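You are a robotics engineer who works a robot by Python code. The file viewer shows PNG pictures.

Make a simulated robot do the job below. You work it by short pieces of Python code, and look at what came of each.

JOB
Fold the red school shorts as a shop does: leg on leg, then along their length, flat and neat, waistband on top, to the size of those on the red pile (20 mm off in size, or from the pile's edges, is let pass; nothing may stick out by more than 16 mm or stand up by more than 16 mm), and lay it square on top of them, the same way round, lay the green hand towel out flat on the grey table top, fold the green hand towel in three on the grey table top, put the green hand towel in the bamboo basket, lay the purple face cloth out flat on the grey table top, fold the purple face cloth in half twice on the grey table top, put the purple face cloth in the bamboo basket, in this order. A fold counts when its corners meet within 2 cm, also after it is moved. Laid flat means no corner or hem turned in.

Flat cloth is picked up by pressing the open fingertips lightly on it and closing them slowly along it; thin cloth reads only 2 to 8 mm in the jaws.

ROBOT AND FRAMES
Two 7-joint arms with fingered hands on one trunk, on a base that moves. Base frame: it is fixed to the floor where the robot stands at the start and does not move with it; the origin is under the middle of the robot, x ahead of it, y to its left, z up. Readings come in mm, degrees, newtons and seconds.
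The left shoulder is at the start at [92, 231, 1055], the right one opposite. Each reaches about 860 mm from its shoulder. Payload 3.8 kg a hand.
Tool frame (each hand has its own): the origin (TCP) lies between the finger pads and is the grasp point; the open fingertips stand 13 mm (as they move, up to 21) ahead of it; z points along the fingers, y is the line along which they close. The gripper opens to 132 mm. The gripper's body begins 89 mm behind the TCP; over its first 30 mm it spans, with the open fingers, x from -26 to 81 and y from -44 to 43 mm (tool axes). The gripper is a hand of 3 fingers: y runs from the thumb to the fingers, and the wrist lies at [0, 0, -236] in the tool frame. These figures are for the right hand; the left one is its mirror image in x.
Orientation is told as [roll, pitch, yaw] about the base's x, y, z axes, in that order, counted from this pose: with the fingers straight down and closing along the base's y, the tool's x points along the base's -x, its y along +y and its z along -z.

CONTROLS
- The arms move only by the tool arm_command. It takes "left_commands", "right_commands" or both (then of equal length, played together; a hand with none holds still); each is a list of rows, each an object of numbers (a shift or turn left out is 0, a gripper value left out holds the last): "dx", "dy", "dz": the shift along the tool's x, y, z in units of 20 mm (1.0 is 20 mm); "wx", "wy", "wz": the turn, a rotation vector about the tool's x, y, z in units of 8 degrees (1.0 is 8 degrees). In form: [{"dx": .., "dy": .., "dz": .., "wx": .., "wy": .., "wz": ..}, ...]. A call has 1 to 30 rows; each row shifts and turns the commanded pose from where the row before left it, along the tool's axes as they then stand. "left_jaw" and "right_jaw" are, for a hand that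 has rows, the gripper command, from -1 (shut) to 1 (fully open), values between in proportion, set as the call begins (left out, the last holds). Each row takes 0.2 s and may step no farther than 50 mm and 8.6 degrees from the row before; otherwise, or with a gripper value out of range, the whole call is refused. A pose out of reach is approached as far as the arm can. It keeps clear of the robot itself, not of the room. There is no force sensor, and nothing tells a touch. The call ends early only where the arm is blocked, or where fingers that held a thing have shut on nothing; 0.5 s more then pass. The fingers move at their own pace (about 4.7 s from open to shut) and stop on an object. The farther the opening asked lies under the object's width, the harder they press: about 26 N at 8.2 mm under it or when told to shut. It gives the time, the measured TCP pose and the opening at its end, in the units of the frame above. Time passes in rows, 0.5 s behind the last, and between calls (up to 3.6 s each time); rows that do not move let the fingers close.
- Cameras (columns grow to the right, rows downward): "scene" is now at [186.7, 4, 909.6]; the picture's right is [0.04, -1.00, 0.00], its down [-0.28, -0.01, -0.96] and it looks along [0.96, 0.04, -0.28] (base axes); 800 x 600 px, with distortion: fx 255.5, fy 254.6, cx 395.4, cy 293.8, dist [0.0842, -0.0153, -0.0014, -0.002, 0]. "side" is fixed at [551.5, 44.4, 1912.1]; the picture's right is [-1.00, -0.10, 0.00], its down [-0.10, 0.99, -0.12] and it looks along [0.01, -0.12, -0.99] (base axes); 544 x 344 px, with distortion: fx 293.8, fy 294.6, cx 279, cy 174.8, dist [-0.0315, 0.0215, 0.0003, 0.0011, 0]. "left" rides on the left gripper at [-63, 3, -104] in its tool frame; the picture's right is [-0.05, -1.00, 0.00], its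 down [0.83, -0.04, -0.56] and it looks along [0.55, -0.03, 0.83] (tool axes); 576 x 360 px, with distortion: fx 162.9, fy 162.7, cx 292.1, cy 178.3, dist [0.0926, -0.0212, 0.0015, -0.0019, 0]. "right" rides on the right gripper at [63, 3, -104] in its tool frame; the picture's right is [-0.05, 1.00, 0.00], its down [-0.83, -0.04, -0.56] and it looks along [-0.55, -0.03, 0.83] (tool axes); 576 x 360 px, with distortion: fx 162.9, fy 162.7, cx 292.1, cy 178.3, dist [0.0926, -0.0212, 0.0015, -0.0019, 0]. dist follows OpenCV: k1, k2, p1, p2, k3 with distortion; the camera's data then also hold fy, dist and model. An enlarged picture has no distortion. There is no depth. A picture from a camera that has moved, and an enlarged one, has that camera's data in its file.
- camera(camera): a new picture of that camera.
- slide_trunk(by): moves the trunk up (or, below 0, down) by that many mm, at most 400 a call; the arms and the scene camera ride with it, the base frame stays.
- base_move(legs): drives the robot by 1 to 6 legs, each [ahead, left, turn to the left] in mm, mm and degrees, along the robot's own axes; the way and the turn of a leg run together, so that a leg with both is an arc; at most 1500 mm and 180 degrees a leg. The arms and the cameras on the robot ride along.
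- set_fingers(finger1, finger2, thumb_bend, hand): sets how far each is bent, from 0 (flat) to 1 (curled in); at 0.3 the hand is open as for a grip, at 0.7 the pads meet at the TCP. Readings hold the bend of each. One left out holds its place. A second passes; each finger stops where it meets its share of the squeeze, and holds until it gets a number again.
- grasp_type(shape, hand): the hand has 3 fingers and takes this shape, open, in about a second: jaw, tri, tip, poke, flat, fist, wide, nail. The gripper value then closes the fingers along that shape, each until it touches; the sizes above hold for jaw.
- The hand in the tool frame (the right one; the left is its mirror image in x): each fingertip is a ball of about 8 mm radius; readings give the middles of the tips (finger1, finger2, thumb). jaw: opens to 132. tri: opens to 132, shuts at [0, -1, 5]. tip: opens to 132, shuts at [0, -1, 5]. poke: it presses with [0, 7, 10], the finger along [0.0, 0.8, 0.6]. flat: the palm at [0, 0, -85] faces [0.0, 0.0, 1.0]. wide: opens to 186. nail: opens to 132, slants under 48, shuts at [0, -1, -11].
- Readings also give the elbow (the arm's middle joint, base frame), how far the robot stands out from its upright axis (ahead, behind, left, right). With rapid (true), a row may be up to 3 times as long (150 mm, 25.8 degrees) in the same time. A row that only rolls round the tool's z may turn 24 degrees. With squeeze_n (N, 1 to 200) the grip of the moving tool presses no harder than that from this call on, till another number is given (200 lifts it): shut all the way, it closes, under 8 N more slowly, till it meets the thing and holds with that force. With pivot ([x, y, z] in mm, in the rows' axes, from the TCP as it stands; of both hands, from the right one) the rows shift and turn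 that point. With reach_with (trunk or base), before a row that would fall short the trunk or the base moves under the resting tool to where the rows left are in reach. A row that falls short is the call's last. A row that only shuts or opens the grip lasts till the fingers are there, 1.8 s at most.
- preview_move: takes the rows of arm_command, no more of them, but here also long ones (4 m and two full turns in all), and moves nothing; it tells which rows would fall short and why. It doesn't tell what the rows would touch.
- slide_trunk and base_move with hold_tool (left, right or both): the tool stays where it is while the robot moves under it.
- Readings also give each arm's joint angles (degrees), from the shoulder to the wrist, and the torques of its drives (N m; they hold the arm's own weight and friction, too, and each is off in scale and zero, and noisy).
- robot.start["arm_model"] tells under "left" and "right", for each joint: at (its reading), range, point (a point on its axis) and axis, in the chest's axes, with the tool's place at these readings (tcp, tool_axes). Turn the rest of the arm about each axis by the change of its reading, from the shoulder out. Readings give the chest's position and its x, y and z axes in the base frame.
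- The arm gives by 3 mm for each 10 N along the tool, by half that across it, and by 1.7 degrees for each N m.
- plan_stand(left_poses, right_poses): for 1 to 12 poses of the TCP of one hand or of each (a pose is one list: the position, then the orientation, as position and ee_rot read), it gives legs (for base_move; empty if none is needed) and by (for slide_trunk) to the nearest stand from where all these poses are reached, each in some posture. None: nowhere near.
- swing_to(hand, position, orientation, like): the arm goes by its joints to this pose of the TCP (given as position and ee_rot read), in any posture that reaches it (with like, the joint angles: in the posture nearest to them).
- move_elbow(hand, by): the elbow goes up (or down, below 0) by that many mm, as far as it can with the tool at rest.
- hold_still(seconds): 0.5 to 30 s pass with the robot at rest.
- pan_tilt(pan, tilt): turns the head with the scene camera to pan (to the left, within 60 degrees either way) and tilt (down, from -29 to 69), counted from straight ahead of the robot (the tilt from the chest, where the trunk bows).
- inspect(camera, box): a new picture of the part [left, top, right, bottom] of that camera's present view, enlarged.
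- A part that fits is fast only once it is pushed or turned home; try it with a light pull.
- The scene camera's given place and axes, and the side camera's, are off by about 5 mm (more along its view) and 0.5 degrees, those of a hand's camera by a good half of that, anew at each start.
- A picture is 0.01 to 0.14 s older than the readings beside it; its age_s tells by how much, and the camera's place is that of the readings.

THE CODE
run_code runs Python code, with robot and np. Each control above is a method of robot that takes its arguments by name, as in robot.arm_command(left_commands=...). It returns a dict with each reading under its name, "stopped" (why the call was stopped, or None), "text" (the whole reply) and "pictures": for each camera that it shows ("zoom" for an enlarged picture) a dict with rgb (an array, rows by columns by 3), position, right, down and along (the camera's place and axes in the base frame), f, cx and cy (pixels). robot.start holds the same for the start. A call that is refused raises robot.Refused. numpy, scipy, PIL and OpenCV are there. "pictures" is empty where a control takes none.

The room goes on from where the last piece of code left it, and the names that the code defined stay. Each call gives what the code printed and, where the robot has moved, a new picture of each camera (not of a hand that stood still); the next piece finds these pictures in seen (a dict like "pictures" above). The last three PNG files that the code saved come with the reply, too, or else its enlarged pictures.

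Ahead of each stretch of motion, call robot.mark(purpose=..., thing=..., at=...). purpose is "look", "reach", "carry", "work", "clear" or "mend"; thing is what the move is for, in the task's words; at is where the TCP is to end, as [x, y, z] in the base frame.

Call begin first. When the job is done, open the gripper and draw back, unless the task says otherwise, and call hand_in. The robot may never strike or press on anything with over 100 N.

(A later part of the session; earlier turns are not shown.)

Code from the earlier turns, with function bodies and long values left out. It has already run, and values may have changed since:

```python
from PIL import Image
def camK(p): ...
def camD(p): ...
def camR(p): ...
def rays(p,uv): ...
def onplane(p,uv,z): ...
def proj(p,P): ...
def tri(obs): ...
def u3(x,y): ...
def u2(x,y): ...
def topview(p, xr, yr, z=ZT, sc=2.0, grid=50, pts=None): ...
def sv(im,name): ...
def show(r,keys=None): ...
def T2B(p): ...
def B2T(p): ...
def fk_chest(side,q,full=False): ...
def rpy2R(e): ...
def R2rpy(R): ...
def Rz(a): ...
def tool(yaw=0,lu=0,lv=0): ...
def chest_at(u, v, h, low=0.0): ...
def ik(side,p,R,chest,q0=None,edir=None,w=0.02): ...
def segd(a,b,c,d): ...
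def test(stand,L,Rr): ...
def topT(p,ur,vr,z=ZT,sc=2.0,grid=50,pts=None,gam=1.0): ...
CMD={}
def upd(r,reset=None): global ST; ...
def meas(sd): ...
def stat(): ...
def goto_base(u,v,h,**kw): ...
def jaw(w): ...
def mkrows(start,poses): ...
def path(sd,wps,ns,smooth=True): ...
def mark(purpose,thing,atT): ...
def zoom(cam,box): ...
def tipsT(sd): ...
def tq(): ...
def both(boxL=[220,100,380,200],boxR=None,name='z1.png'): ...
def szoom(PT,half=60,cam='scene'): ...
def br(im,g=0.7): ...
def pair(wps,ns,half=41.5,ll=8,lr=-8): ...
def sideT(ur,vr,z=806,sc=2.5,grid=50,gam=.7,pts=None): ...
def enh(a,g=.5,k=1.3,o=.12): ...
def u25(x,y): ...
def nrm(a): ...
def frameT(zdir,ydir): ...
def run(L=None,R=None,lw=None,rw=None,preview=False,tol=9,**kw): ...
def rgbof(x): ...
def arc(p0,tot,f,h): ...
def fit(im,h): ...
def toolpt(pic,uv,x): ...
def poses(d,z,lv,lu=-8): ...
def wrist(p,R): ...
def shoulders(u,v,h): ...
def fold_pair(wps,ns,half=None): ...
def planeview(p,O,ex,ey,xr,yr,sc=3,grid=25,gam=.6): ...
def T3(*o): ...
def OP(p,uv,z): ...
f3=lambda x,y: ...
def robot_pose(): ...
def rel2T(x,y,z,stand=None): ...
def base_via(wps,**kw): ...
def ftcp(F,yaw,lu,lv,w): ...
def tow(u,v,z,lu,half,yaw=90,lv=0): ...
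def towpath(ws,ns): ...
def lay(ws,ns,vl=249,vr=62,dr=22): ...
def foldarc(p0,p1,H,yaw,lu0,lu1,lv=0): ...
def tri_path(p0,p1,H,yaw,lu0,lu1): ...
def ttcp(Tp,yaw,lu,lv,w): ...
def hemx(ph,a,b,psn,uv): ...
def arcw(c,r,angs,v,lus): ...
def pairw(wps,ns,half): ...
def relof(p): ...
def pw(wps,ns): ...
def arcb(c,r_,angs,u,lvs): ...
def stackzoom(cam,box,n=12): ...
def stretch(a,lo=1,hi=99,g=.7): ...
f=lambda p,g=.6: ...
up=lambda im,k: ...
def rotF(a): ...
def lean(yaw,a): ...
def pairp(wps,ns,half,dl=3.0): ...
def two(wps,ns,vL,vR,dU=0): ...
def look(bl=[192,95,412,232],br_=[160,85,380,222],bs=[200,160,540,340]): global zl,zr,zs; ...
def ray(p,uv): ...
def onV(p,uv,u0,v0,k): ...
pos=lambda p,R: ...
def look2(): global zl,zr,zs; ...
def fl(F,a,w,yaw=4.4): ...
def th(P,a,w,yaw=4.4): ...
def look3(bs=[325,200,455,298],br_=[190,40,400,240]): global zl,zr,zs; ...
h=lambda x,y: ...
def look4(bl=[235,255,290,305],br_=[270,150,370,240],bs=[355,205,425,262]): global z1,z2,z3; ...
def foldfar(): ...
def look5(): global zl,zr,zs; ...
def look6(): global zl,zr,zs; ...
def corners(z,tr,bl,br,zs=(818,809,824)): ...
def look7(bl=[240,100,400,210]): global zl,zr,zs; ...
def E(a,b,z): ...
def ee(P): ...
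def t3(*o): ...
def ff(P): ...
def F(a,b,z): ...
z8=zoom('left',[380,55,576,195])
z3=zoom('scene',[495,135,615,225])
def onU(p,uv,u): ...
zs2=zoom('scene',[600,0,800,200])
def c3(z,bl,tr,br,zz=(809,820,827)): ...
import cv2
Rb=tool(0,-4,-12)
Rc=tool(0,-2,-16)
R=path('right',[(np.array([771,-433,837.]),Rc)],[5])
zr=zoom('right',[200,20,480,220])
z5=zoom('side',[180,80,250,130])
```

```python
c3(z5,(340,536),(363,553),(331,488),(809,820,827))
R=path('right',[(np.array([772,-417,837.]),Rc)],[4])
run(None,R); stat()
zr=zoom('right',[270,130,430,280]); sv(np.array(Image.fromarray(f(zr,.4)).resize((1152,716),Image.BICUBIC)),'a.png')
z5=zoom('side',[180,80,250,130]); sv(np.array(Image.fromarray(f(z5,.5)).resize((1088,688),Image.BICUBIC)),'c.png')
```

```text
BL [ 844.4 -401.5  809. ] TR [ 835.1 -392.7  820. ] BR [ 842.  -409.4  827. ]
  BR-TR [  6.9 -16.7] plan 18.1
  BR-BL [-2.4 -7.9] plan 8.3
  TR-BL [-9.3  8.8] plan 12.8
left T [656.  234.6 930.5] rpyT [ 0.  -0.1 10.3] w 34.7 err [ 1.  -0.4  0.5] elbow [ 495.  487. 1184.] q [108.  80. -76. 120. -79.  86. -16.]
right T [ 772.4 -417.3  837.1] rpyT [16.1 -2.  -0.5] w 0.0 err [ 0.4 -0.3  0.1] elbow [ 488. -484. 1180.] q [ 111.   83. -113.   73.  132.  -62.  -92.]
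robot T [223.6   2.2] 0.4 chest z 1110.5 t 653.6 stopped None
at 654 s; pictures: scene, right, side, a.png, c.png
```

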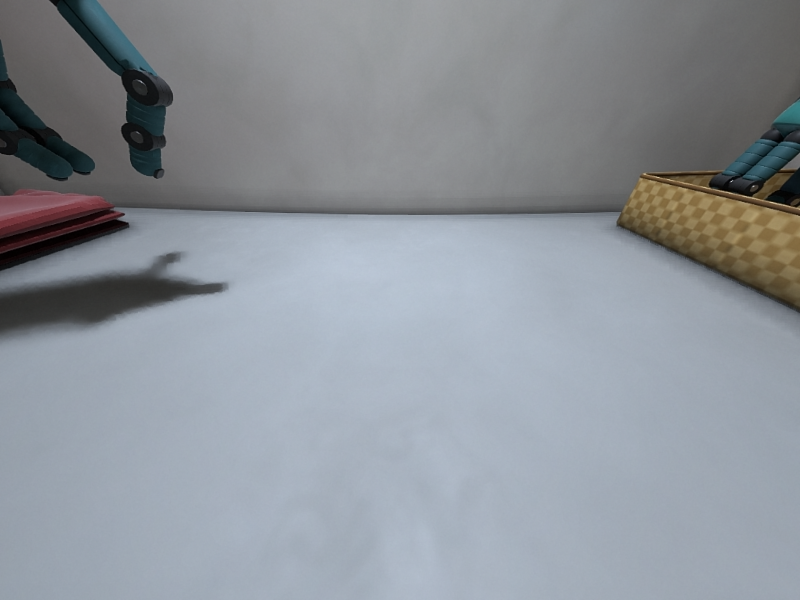

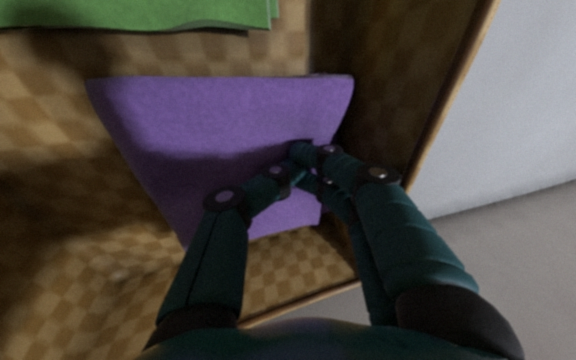

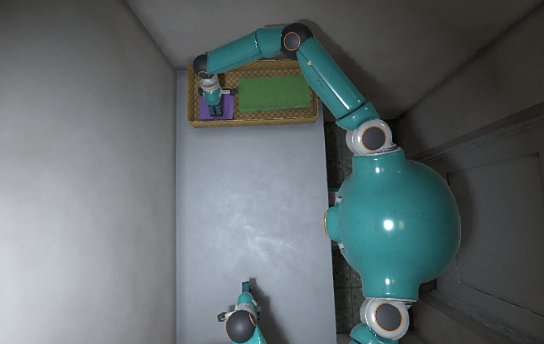

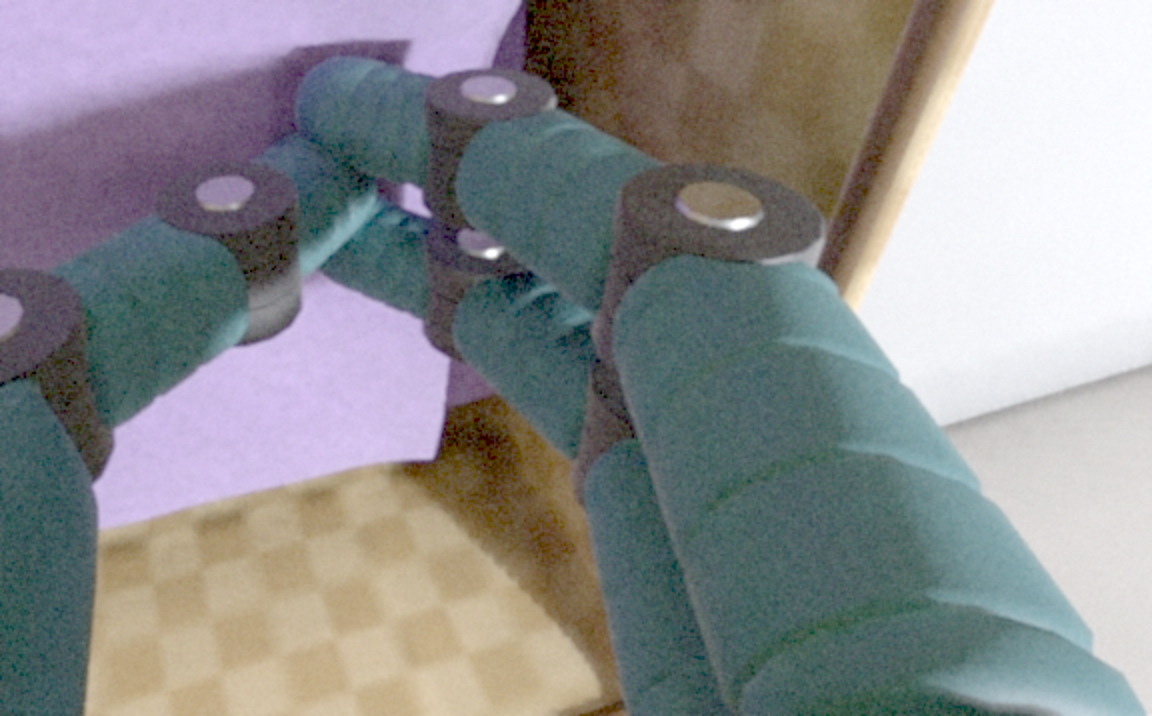

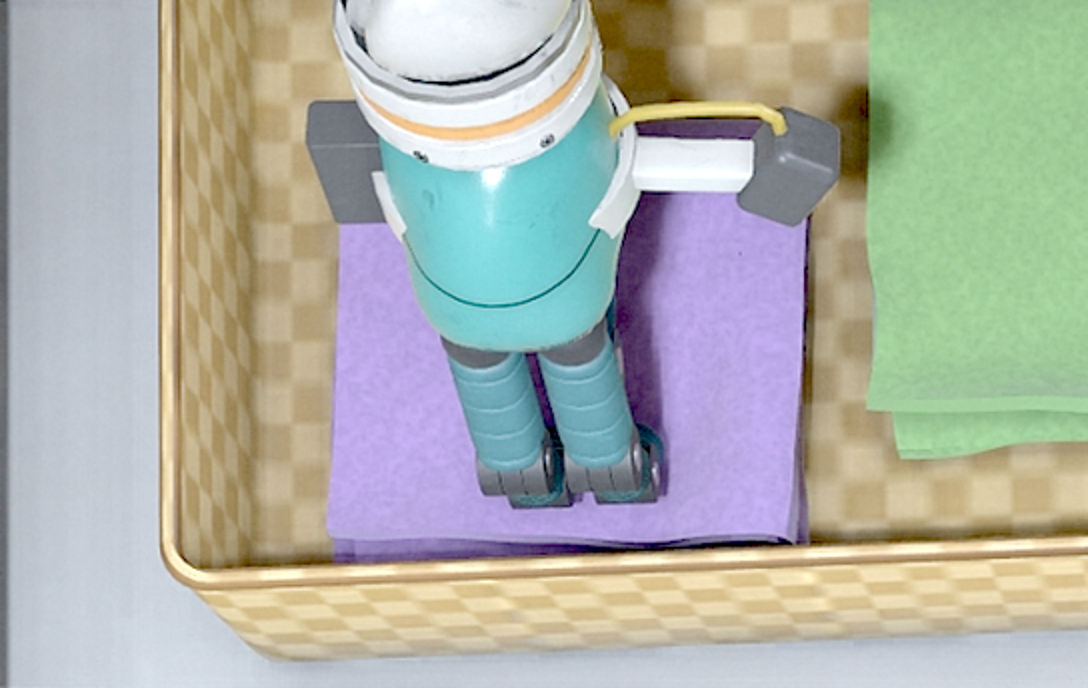

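```python
Rd=tool(0,-2,-18)
mark('work','purple face cloth',(822,-414,837))
R=path('right',[(np.array([772,-417,851.]),Rc),(np.array([800,-424,855.]),Rd),(np.array([827,-428,849.]),Rd),(np.array([828,-428,837.5]),Rd)],[2,2,2,2])
run(None,R)
zr0=zoom('right',[150,0,450,260]); z50=zoom('side',[180,80,250,130])
R=path('right',[(np.array([823,-415,837.5]),Rd)],[5])
run(None,R); stat(); print(tipsT('right'))
zr=zoom('right',[150,0,450,260]); sv(np.vstack([f(zr0,.45),f(zr,.45)]),'a.png')
z5=zoom('side',[180,80,250,130]); sv(np.vstack([f(z50,.5),f(z5,.5)]),'c.png')
```

```text
left T [656.  234.6 930.5] rpyT [ 0.  -0.1 10.3] w 34.7 err [ 1.  -0.4  0.5] elbow [ 496.  487. 1183.] q [108.  80. -76. 120. -79.  86. -16.]
right T [ 823.9 -415.4  837.1] rpyT [17.9 -1.9 -0.3] w 0.0 err [ 0.9 -0.4 -0.4] elbow [ 534. -449. 1153.] q [ 107.   72. -110.   53.  139.  -69. -100.]
robot T [223.6   2.2] 0.4 chest z 1109.4 t 657.0 stopped None
[[ 812.5 -411.1  832.9]
 [ 836.4 -411.4  833.9]
 [ 824.  -416.8  833.6]]
at 657 s; pictures: scene, right, side, a.png, c.png
```

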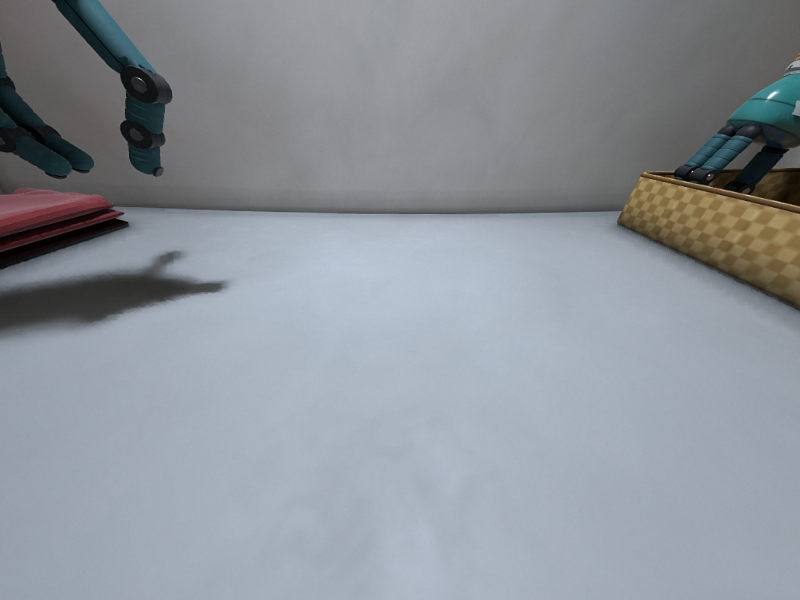

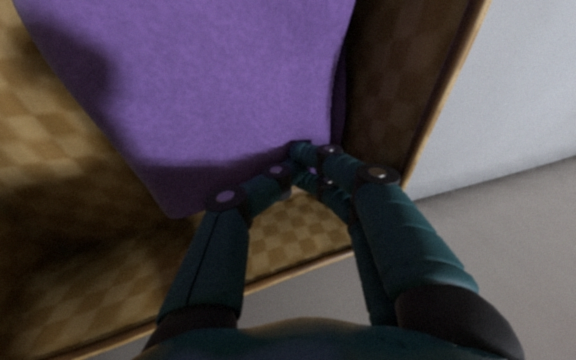

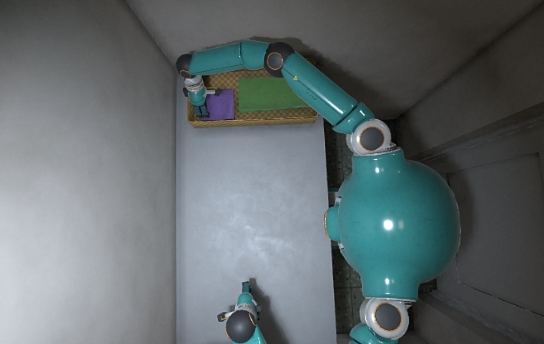

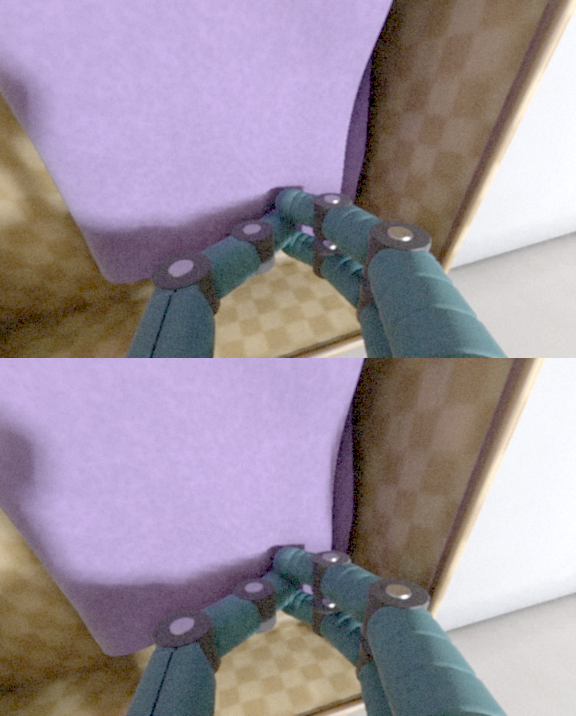

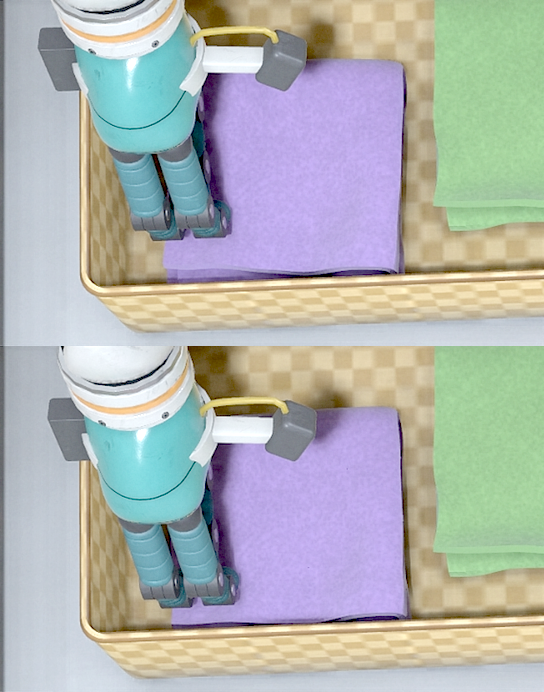

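```python
zr2=zoom('right',[290,50,450,190]); sv(np.array(Image.fromarray(f(zr2,.33)).resize((1152,716),Image.BICUBIC)),'a.png')
print('before: top hem',OP(zr0,(343,190),828)[0],'TR',OP(zr0,(362,190),821)[0],'rim',OP(zr0,(480,160),875)[0])
print('after: top hem',OP(zr,(332,185),828)[0],'TR',OP(zr,(351,185),821)[0],OP(zr,(354,100),821)[0],'rim',OP(zr,(465,100),875)[0])
print('far nose before',OP(zr0,(108,280),826)[0],'after',OP(zr,(107,297),826)[0])
```

```text
before: top hem [ 817.6 -385.2  828. ] TR [ 823.5 -367.   821. ] rim [ 791.9 -359.7  875. ]
after: top hem [ 808.5 -380.2  828. ] TR [ 814.  -363.3  821. ] [ 770.2 -368.4  821. ] rim [ 767. -366.  875.]
far nose before [ 844.2 -515.3  826. ] after [ 849.9 -507.4  826. ]
at 657 s; pictures: a.png
```

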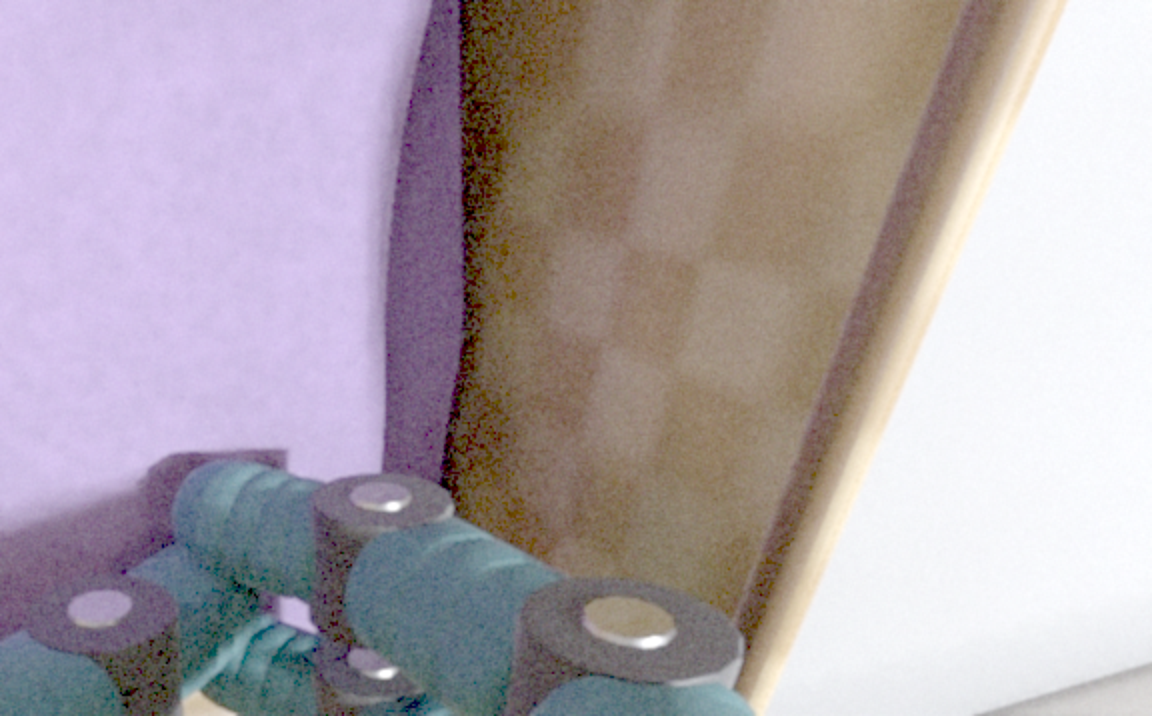

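```python
Wn=55
def thp(P,a=10): 
    Rr=tool(0,-2,-a); return (np.array(P,float)-B2T(Rr@np.array([0,-(Wn+16)/2-1,4.])),Rr)
mark('work','purple face cloth',(824,-473,838))
R=path('right',[(np.array([823,-416,852.]),Rd)],[2]); run(None,R)
R=path('right',[(np.array([823,-450,868.]),tool(0,-2,-14)),thp((824,-529,853)),thp((824,-530,829))],[3,4,3])
run(None,R,rw=Wn); stat(); print(tipsT('right'))
zr=zoom('right',[170,60,450,234]); sv(np.array(Image.fromarray(f(zr,.4)).resize((1152,716),Image.BICUBIC)),'a.png')
z5=zoom('side',[180,80,250,130]); sv(np.array(Image.fromarray(f(z5,.5)).resize((1088,688),Image.BICUBIC)),'c.png')
```

```text
left T [656.  234.6 930.6] rpyT [ 0.  -0.1 10.3] w 34.7 err [ 1.  -0.4  0.6] elbow [ 496.  487. 1183.] q [108.  80. -76. 120. -79.  86. -16.]
right T [ 824.8 -494.9  838.8] rpyT [ 9.9 -2.1  0. ] w 55.2 err [ 1.1 -0.2 -0.5] elbow [ 541. -444. 1140.] q [ 105.   70. -111.   40.  135.  -74. -107.]
robot T [223.6   2.2] 0.4 chest z 1109.1 t 660.9 stopped None
[[ 813.  -459.2  839.2]
 [ 836.1 -460.2  840.4]
 [ 825.1 -530.3  828.5]]
at 661 s; pictures: scene, right, side, a.png, c.png
```

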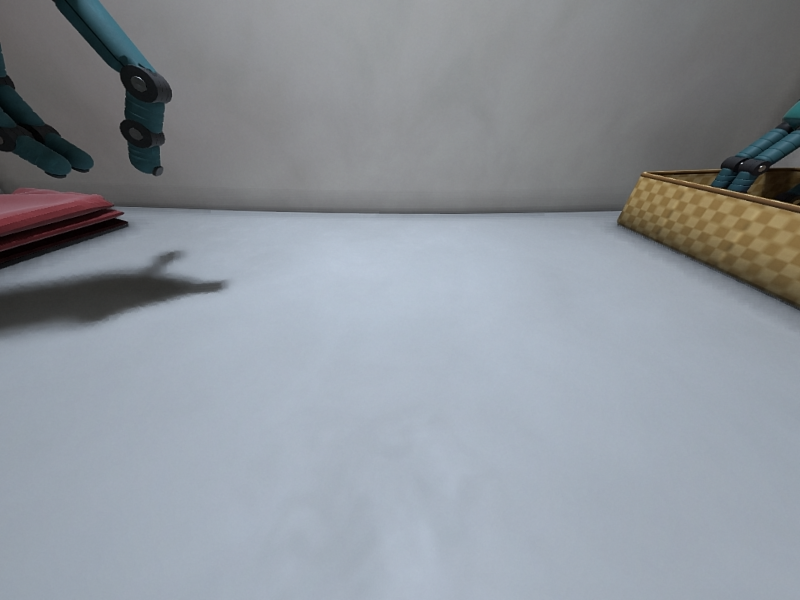

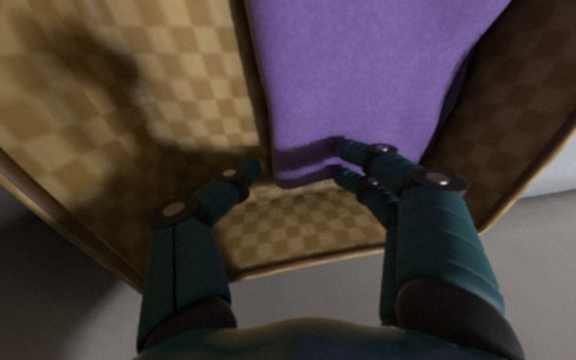

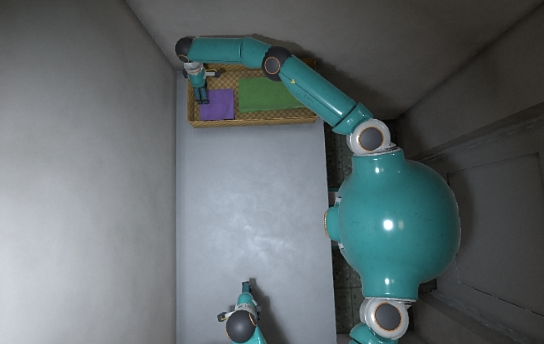

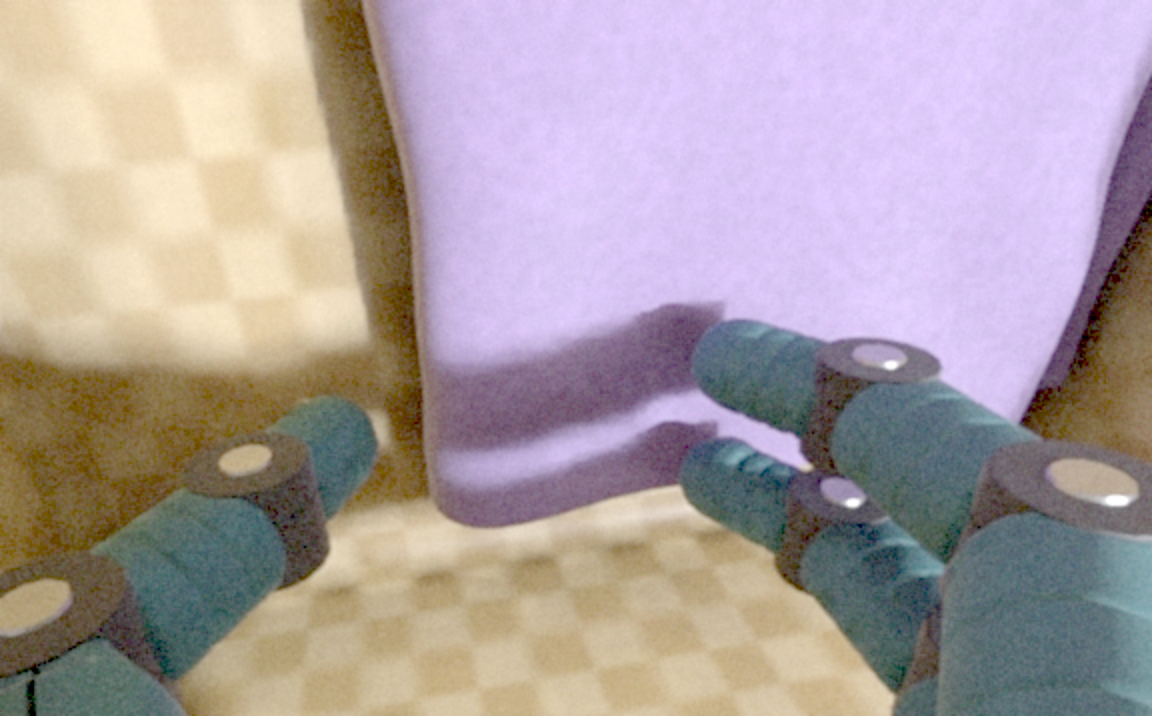

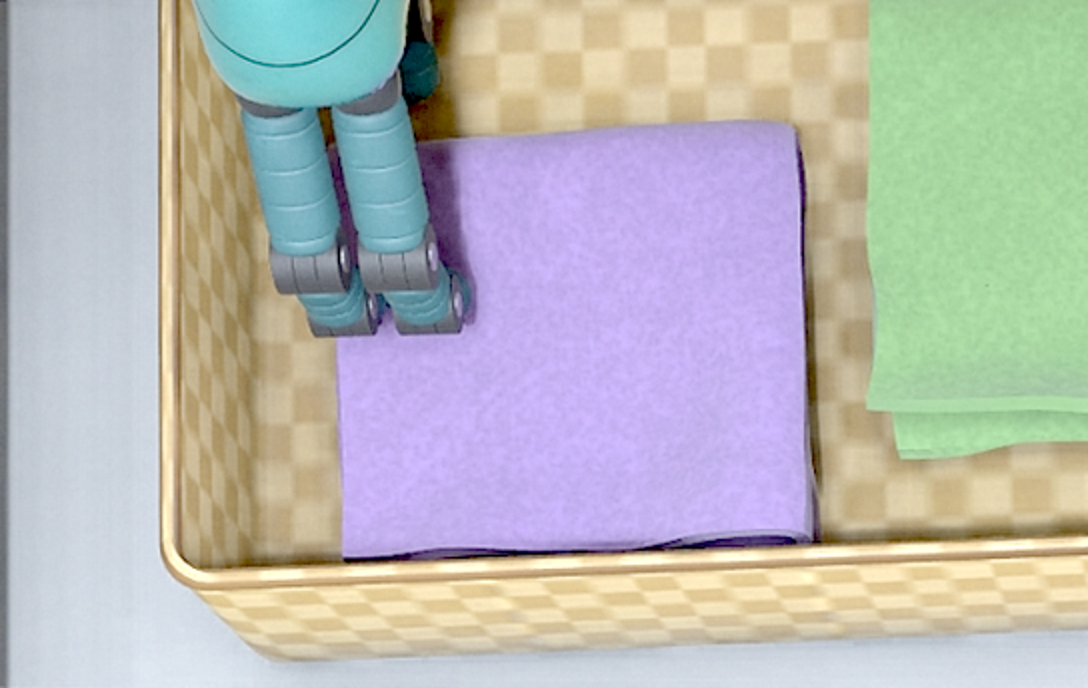

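```python
print('BR',OP(z5,h(343,557),827)[0])
R=path('right',[thp((824,-511,828))],[5])
run(None,R); stat(); print(tipsT('right'))
zr=zoom('right',[200,20,480,234]); sv(np.array(Image.fromarray(f(zr,.4)).resize((1152,716),Image.BICUBIC)),'a.png')
z5=zoom('side',[180,80,250,130]); sv(np.array(Image.fromarray(f(z5,.5)).resize((1088,688),Image.BICUBIC)),'c.png')
```

```text
BR [ 838.8 -389.4  827. ]
left T [656.  234.5 930.5] rpyT [ 0.  -0.1 10.3] w 34.7 err [ 1.  -0.5  0.5] elbow [ 496.  487. 1184.] q [108.  80. -76. 120. -79.  86. -16.]
right T [ 824.9 -475.8  837.5] rpyT [ 9.9 -2.1 -0.1] w 55.2 err [ 1.2 -0.1 -0.8] elbow [ 538. -444. 1152.] q [ 108.   71. -115.   46.  136.  -71. -103.]
robot T [223.6   2.2] 0.4 chest z 1110.1 t 662.3 stopped None
[[ 813.1 -440.1  837.9]
 [ 836.2 -441.1  839.1]
 [ 825.1 -511.2  827.2]]
at 662 s; pictures: scene, right, side, a.png, c.png
```

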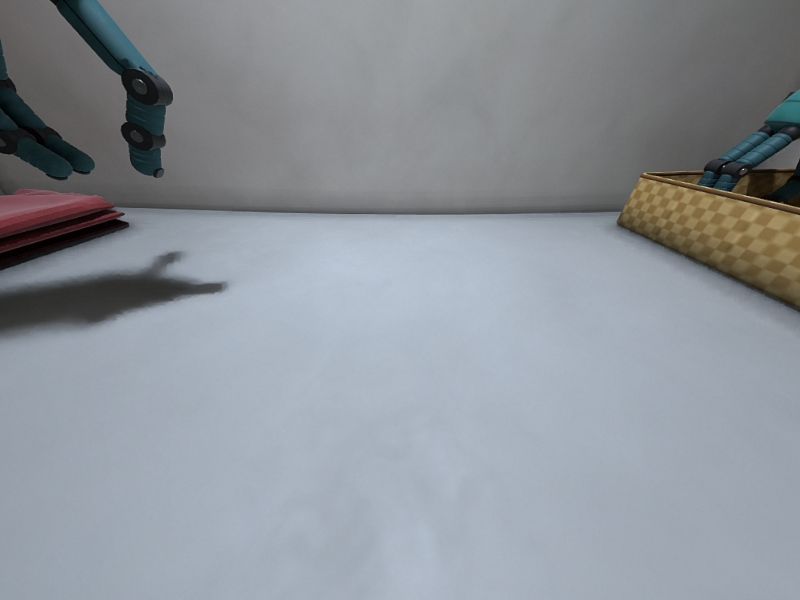

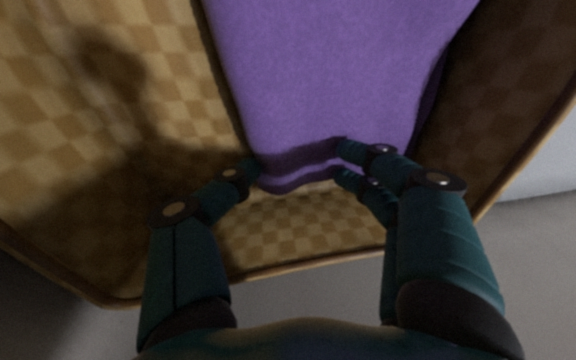

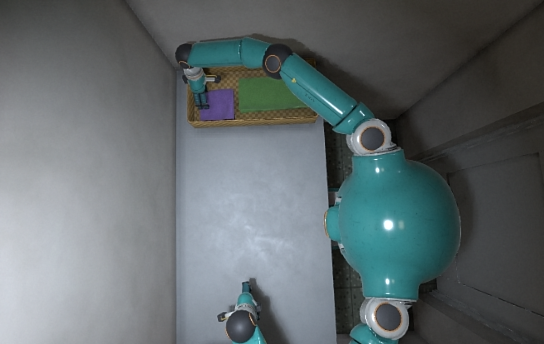

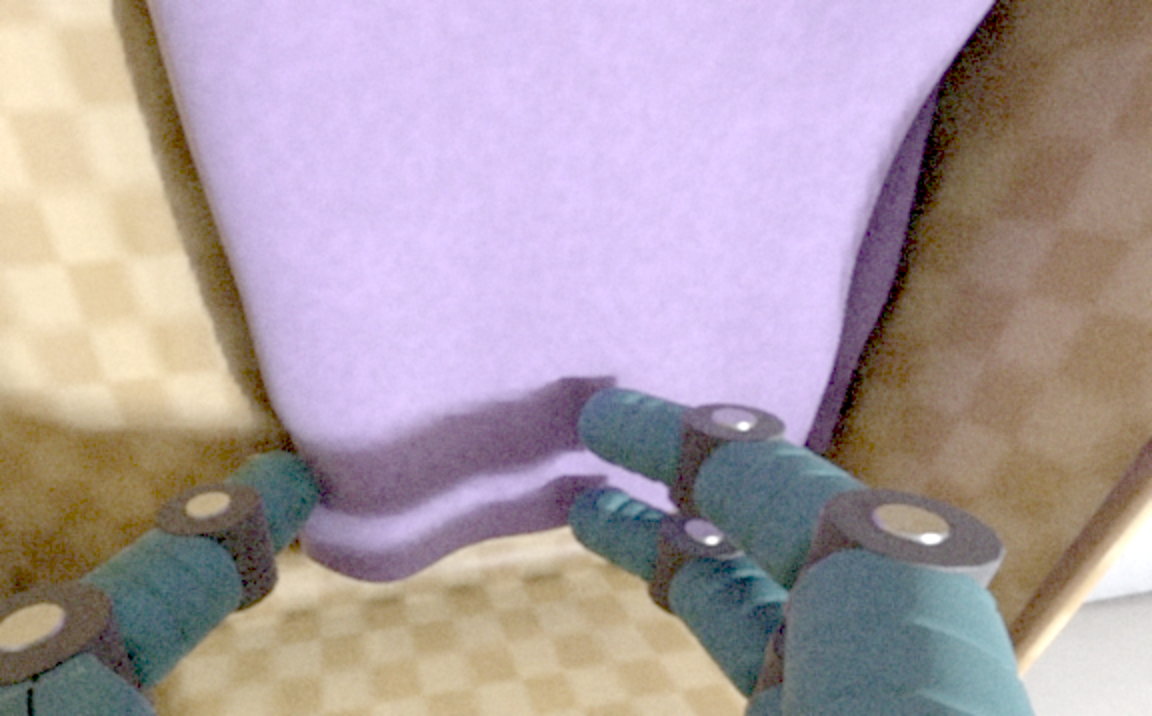

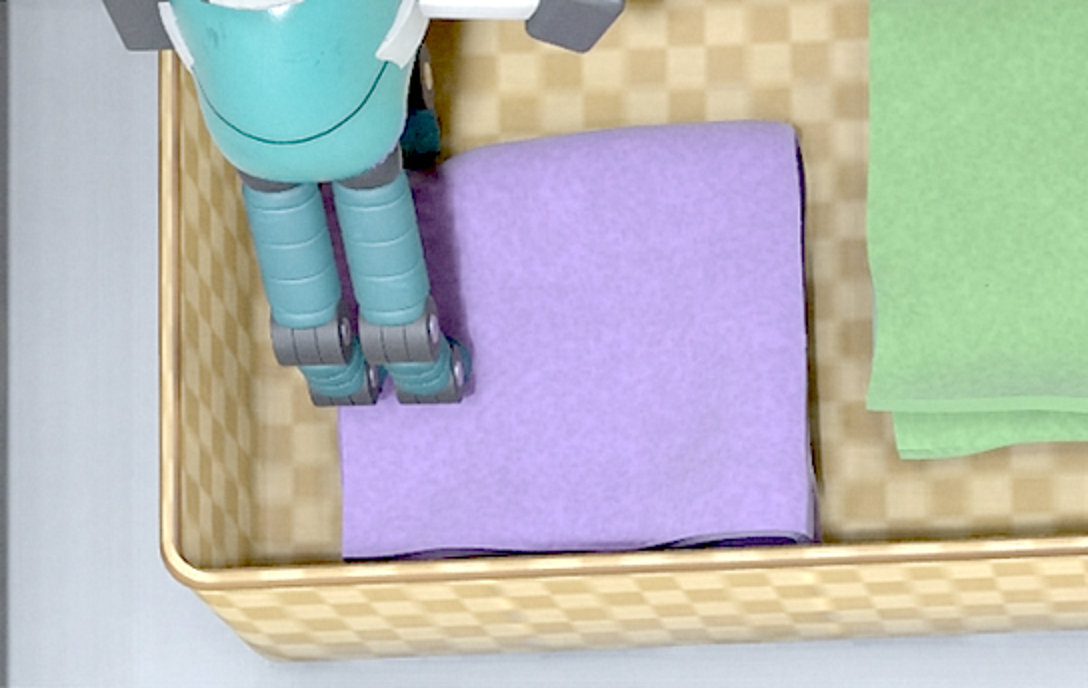

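```python
mark('look','purple face cloth',(835,-392,922))
R=path('right',[thp((824,-522,832)),thp((824,-520,868)),(np.array([830,-440,908.]),tool(0,-2,-8)),(np.array([835,-390,922.]),tool(0,-2,-4))],[2,3,3,3])
run(None,R); stat()
zr=zoom('right',[230,90,350,165]); sv(np.array(Image.fromarray(f(zr,.33)).resize((1152,716),Image.BICUBIC)),'a.png')
z5=zoom('side',[180,80,250,130]); sv(np.array(Image.fromarray(f(z5,.5)).resize((1088,688),Image.BICUBIC)),'c.png')
```

```text
left T [656.1 234.5 930.5] rpyT [ 0.  -0.1 10.3] w 34.7 err [ 1.1 -0.5  0.5] elbow [ 496.  487. 1184.] q [108.  80. -76. 120. -79.  86. -16.]
right T [ 836.2 -389.4  921.8] rpyT [ 3.9 -1.8  0.1] w 55.2 err [ 1.2  0.6 -0.2] elbow [ 536. -426. 1217.] q [ 125.   71. -118.   63.  125.  -73.  -82.]
robot T [223.6   2.2] 0.4 chest z 1110.0 t 665.0 stopped None
at 665 s; pictures: scene, right, side, a.png, c.png
```

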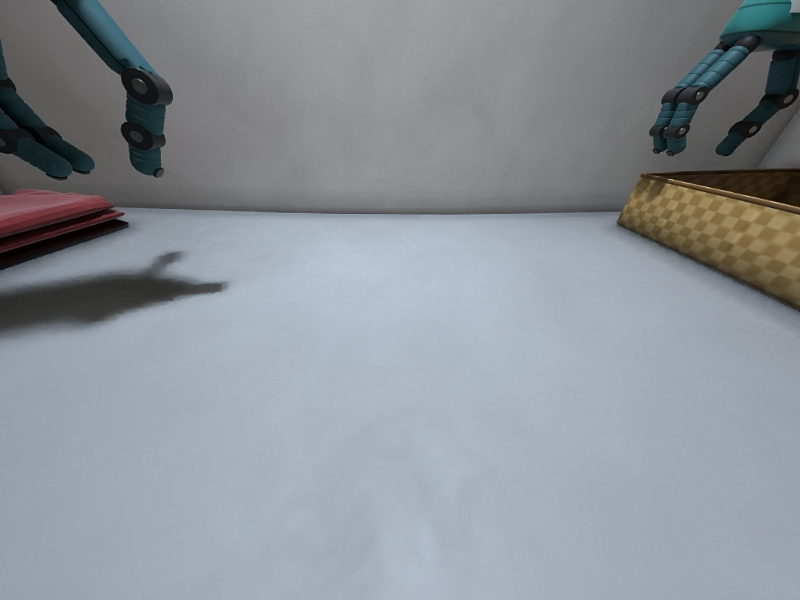

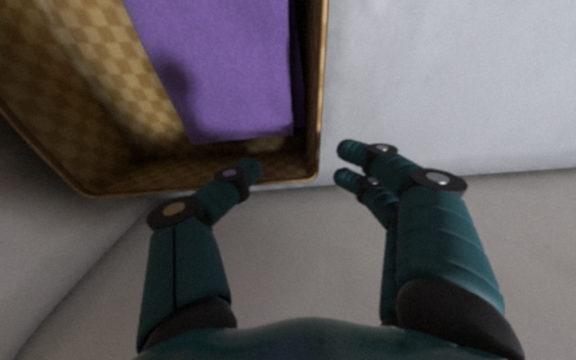

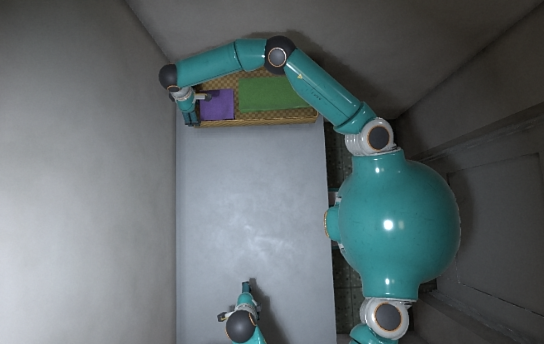

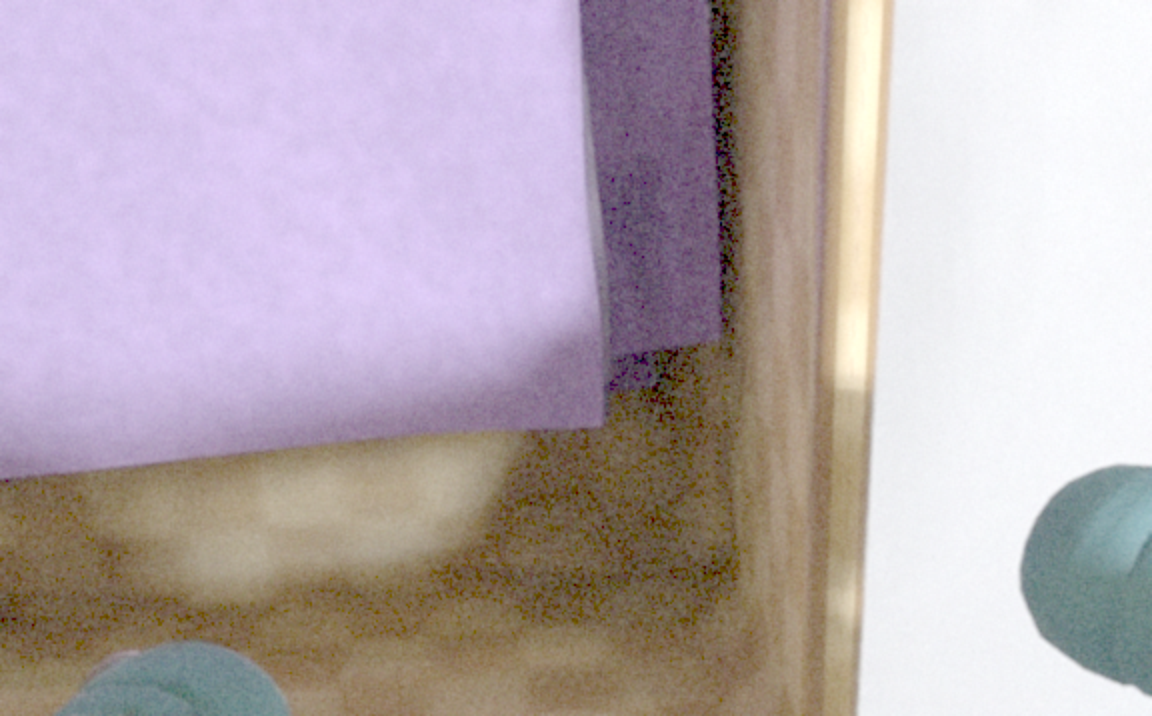

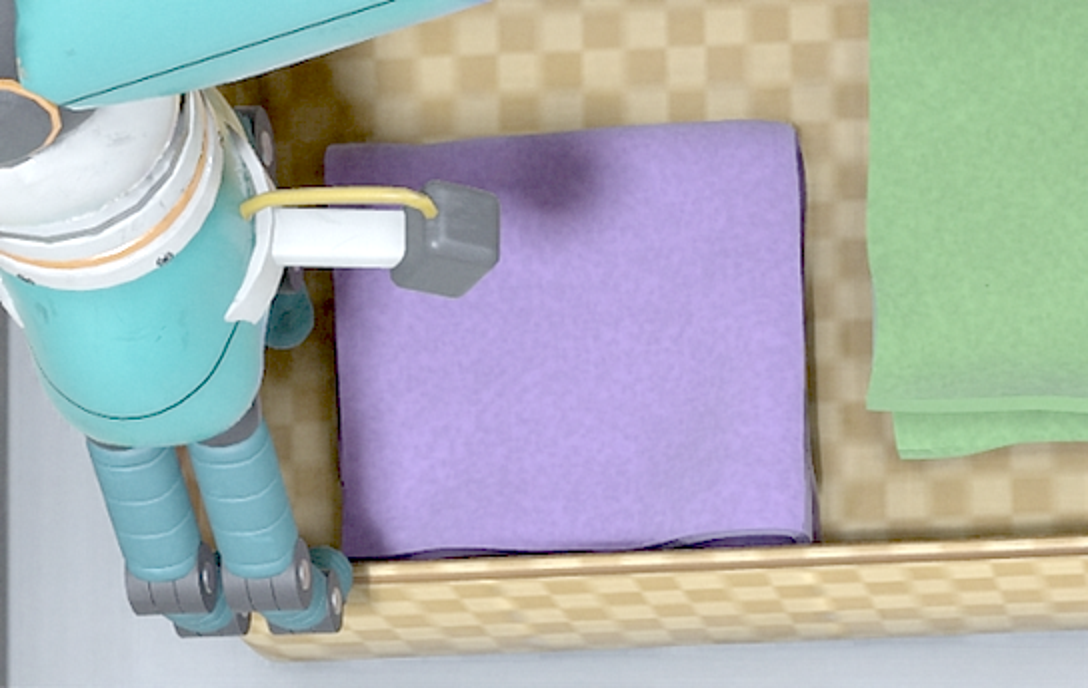

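```python
acc=[zoom('right',[275,112,315,145]) for _ in range(14)]
zz=acc[0]; im=np.mean([a['rgb'].astype(float) for a in acc],0)
print(im.shape)
v=np.clip(im/np.percentile(im,70)*0.9,0,1)**0.55*255
sv(cv2.resize(v.astype(np.uint8),(1152,716),interpolation=cv2.INTER_CUBIC),'a.png')
for zt,zb in ((818,824),(820,828),(821,832)):
    BR=OP(zr,h(606,425),zb)[0]; TR=OP(zr,h(721,340),zt)[0]; BL=OP(zr,h(655,388),808)[0]
    print(zt,zb,'BR',BR,'TR',TR,'BL',BL,'BR-TR',(BR-TR).round(1),np.hypot(*(BR-TR)[:2]).round(1),'TR-BL',np.hypot(*(TR-BL)[:2]).round(1),'BR-BL',np.hypot(*(BR-BL)[:2]).round(1))
print('rim inner',OP(zr,h(828,340),875)[0],'wall foot',OP(zr,h(738,340),812)[0])
```

```text
(358, 576, 3)
818 824 BR [ 846.2 -381.2  824. ] TR [ 838.1 -365.2  818. ] BL [ 847.5 -373.2  808. ] BR-TR [  8.1 -16.    6. ] 17.9 TR-BL 12.3 BR-BL 8.1
820 828 BR [ 844.7 -381.5  828. ] TR [ 837.4 -365.5  820. ] BL [ 847.5 -373.2  808. ] BR-TR [  7.3 -16.    8. ] 17.6 TR-BL 12.7 BR-BL 8.8
821 832 BR [ 843.2 -381.7  832. ] TR [ 837.1 -365.7  821. ] BL [ 847.5 -373.2  808. ] BR-TR [  6.1 -16.   11. ] 17.1 TR-BL 12.8 BR-BL 9.5
rim inner [ 820.  -362.7  875. ] wall foot [ 840.2 -362.1  812. ]
at 665 s; pictures: a.png
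```

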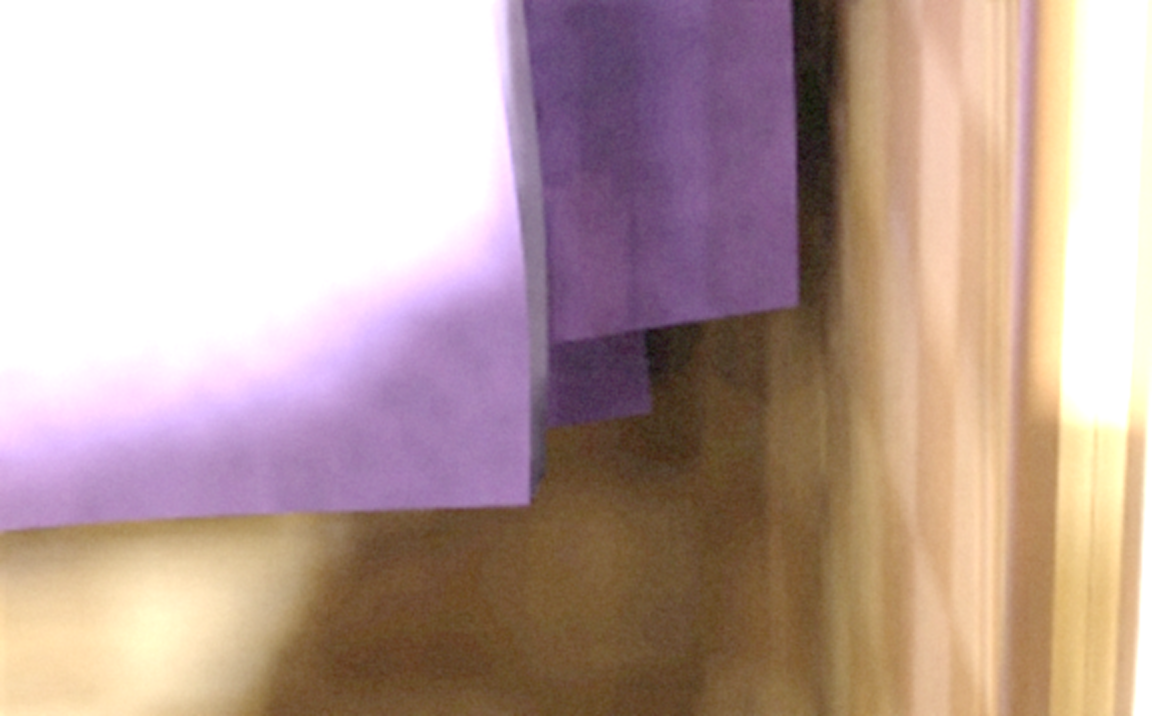

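```python
a_=f(zs2,.4)[440:560,490:800]; sv(cv2.resize(a_,None,fx=3.7,fy=3.7,interpolation=cv2.INTER_CUBIC),'a.png')
a_=f(z3,.4)[270:500,60:660]; sv(cv2.resize(a_,None,fx=1.9,fy=1.9,interpolation=cv2.INTER_CUBIC),'b.png')
a_=f(z8,.35)[50:330,210:330]; sv(cv2.resize(a_,None,fx=3,fy=3,interpolation=cv2.INTER_CUBIC),'c.png')
```

```text
at 665 s; pictures: a.png, b.png, c.png
```

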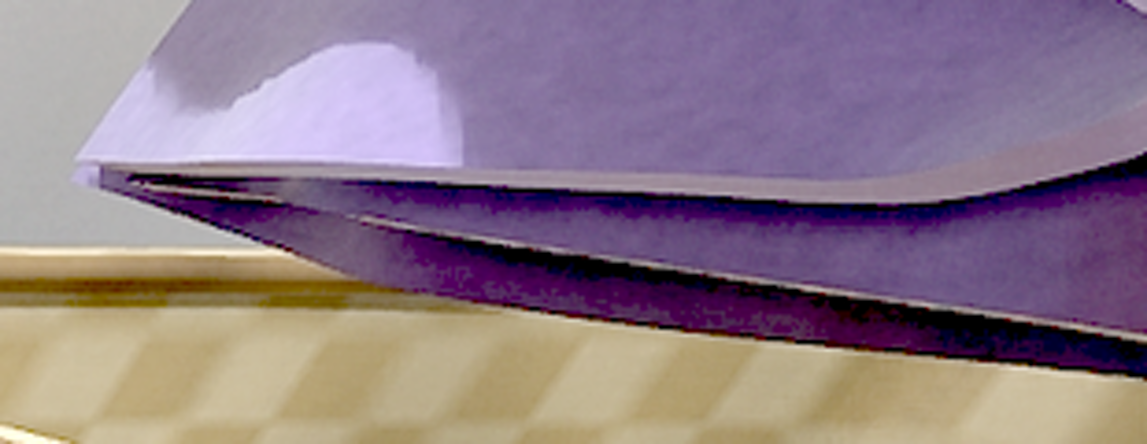

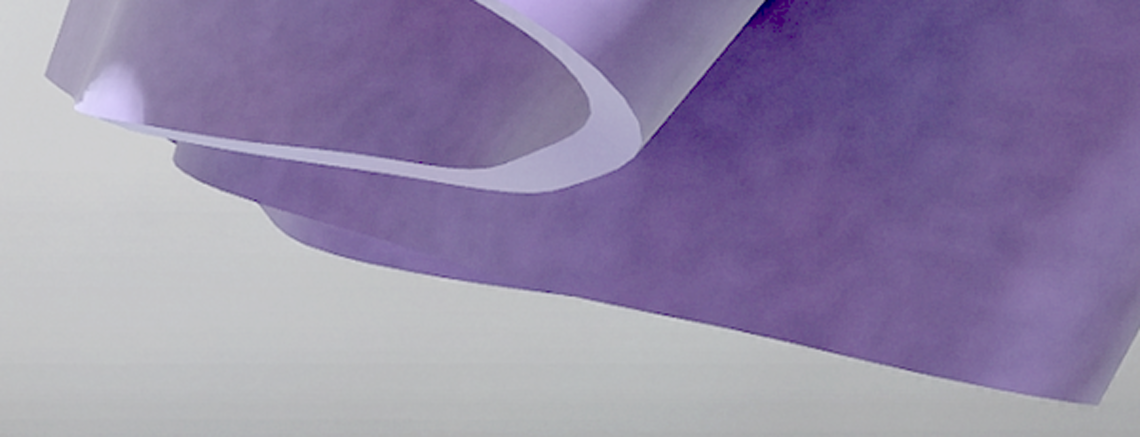

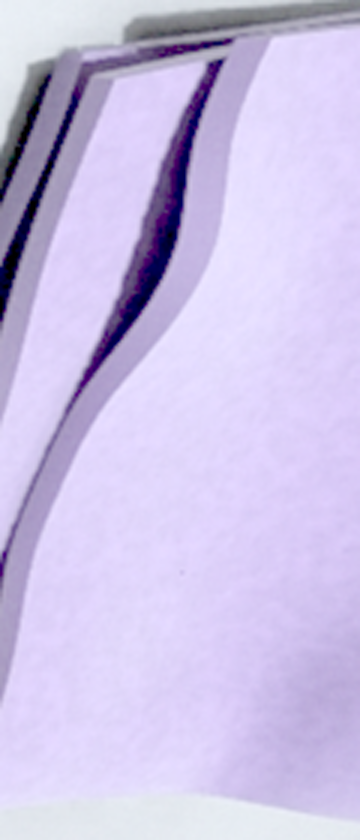

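```python
try:
    stat()
except Exception as e:
    print('stat err',e)
print({k:(np.round(v[0],1) if isinstance(v,(tuple,list)) else v) for k,v in CMD.items()})
for c in ['side','scene','right']:
    r=robot.camera(camera=c)
    from PIL import Image
    Image.fromarray(r['pictures'][c]['rgb']).save(f'/tmp/now_{c}.png')
```

```text
left T [656.1 234.5 930.5] rpyT [ 0.  -0.1 10.3] w 34.7 err [ 1.1 -0.5  0.5] elbow [ 496.  487. 1184.] q [108.  80. -76. 120. -79.  86. -16.]
right T [ 836.2 -389.4  921.8] rpyT [ 3.9 -1.8  0.1] w 55.2 err [ 1.2  0.6 -0.2] elbow [ 536. -426. 1217.] q [ 125.   71. -118.   63.  125.  -73.  -82.]
robot T [223.6   2.2] 0.4 chest z 1110.0 t 665.0 stopped None
{'left': array([615.9, 323.9, 930. ]), 'right': array([ 881.2, -270. ,  922. ])}
at 665 s; pictures: now_side.png, now_scene.png, now_right.png
```

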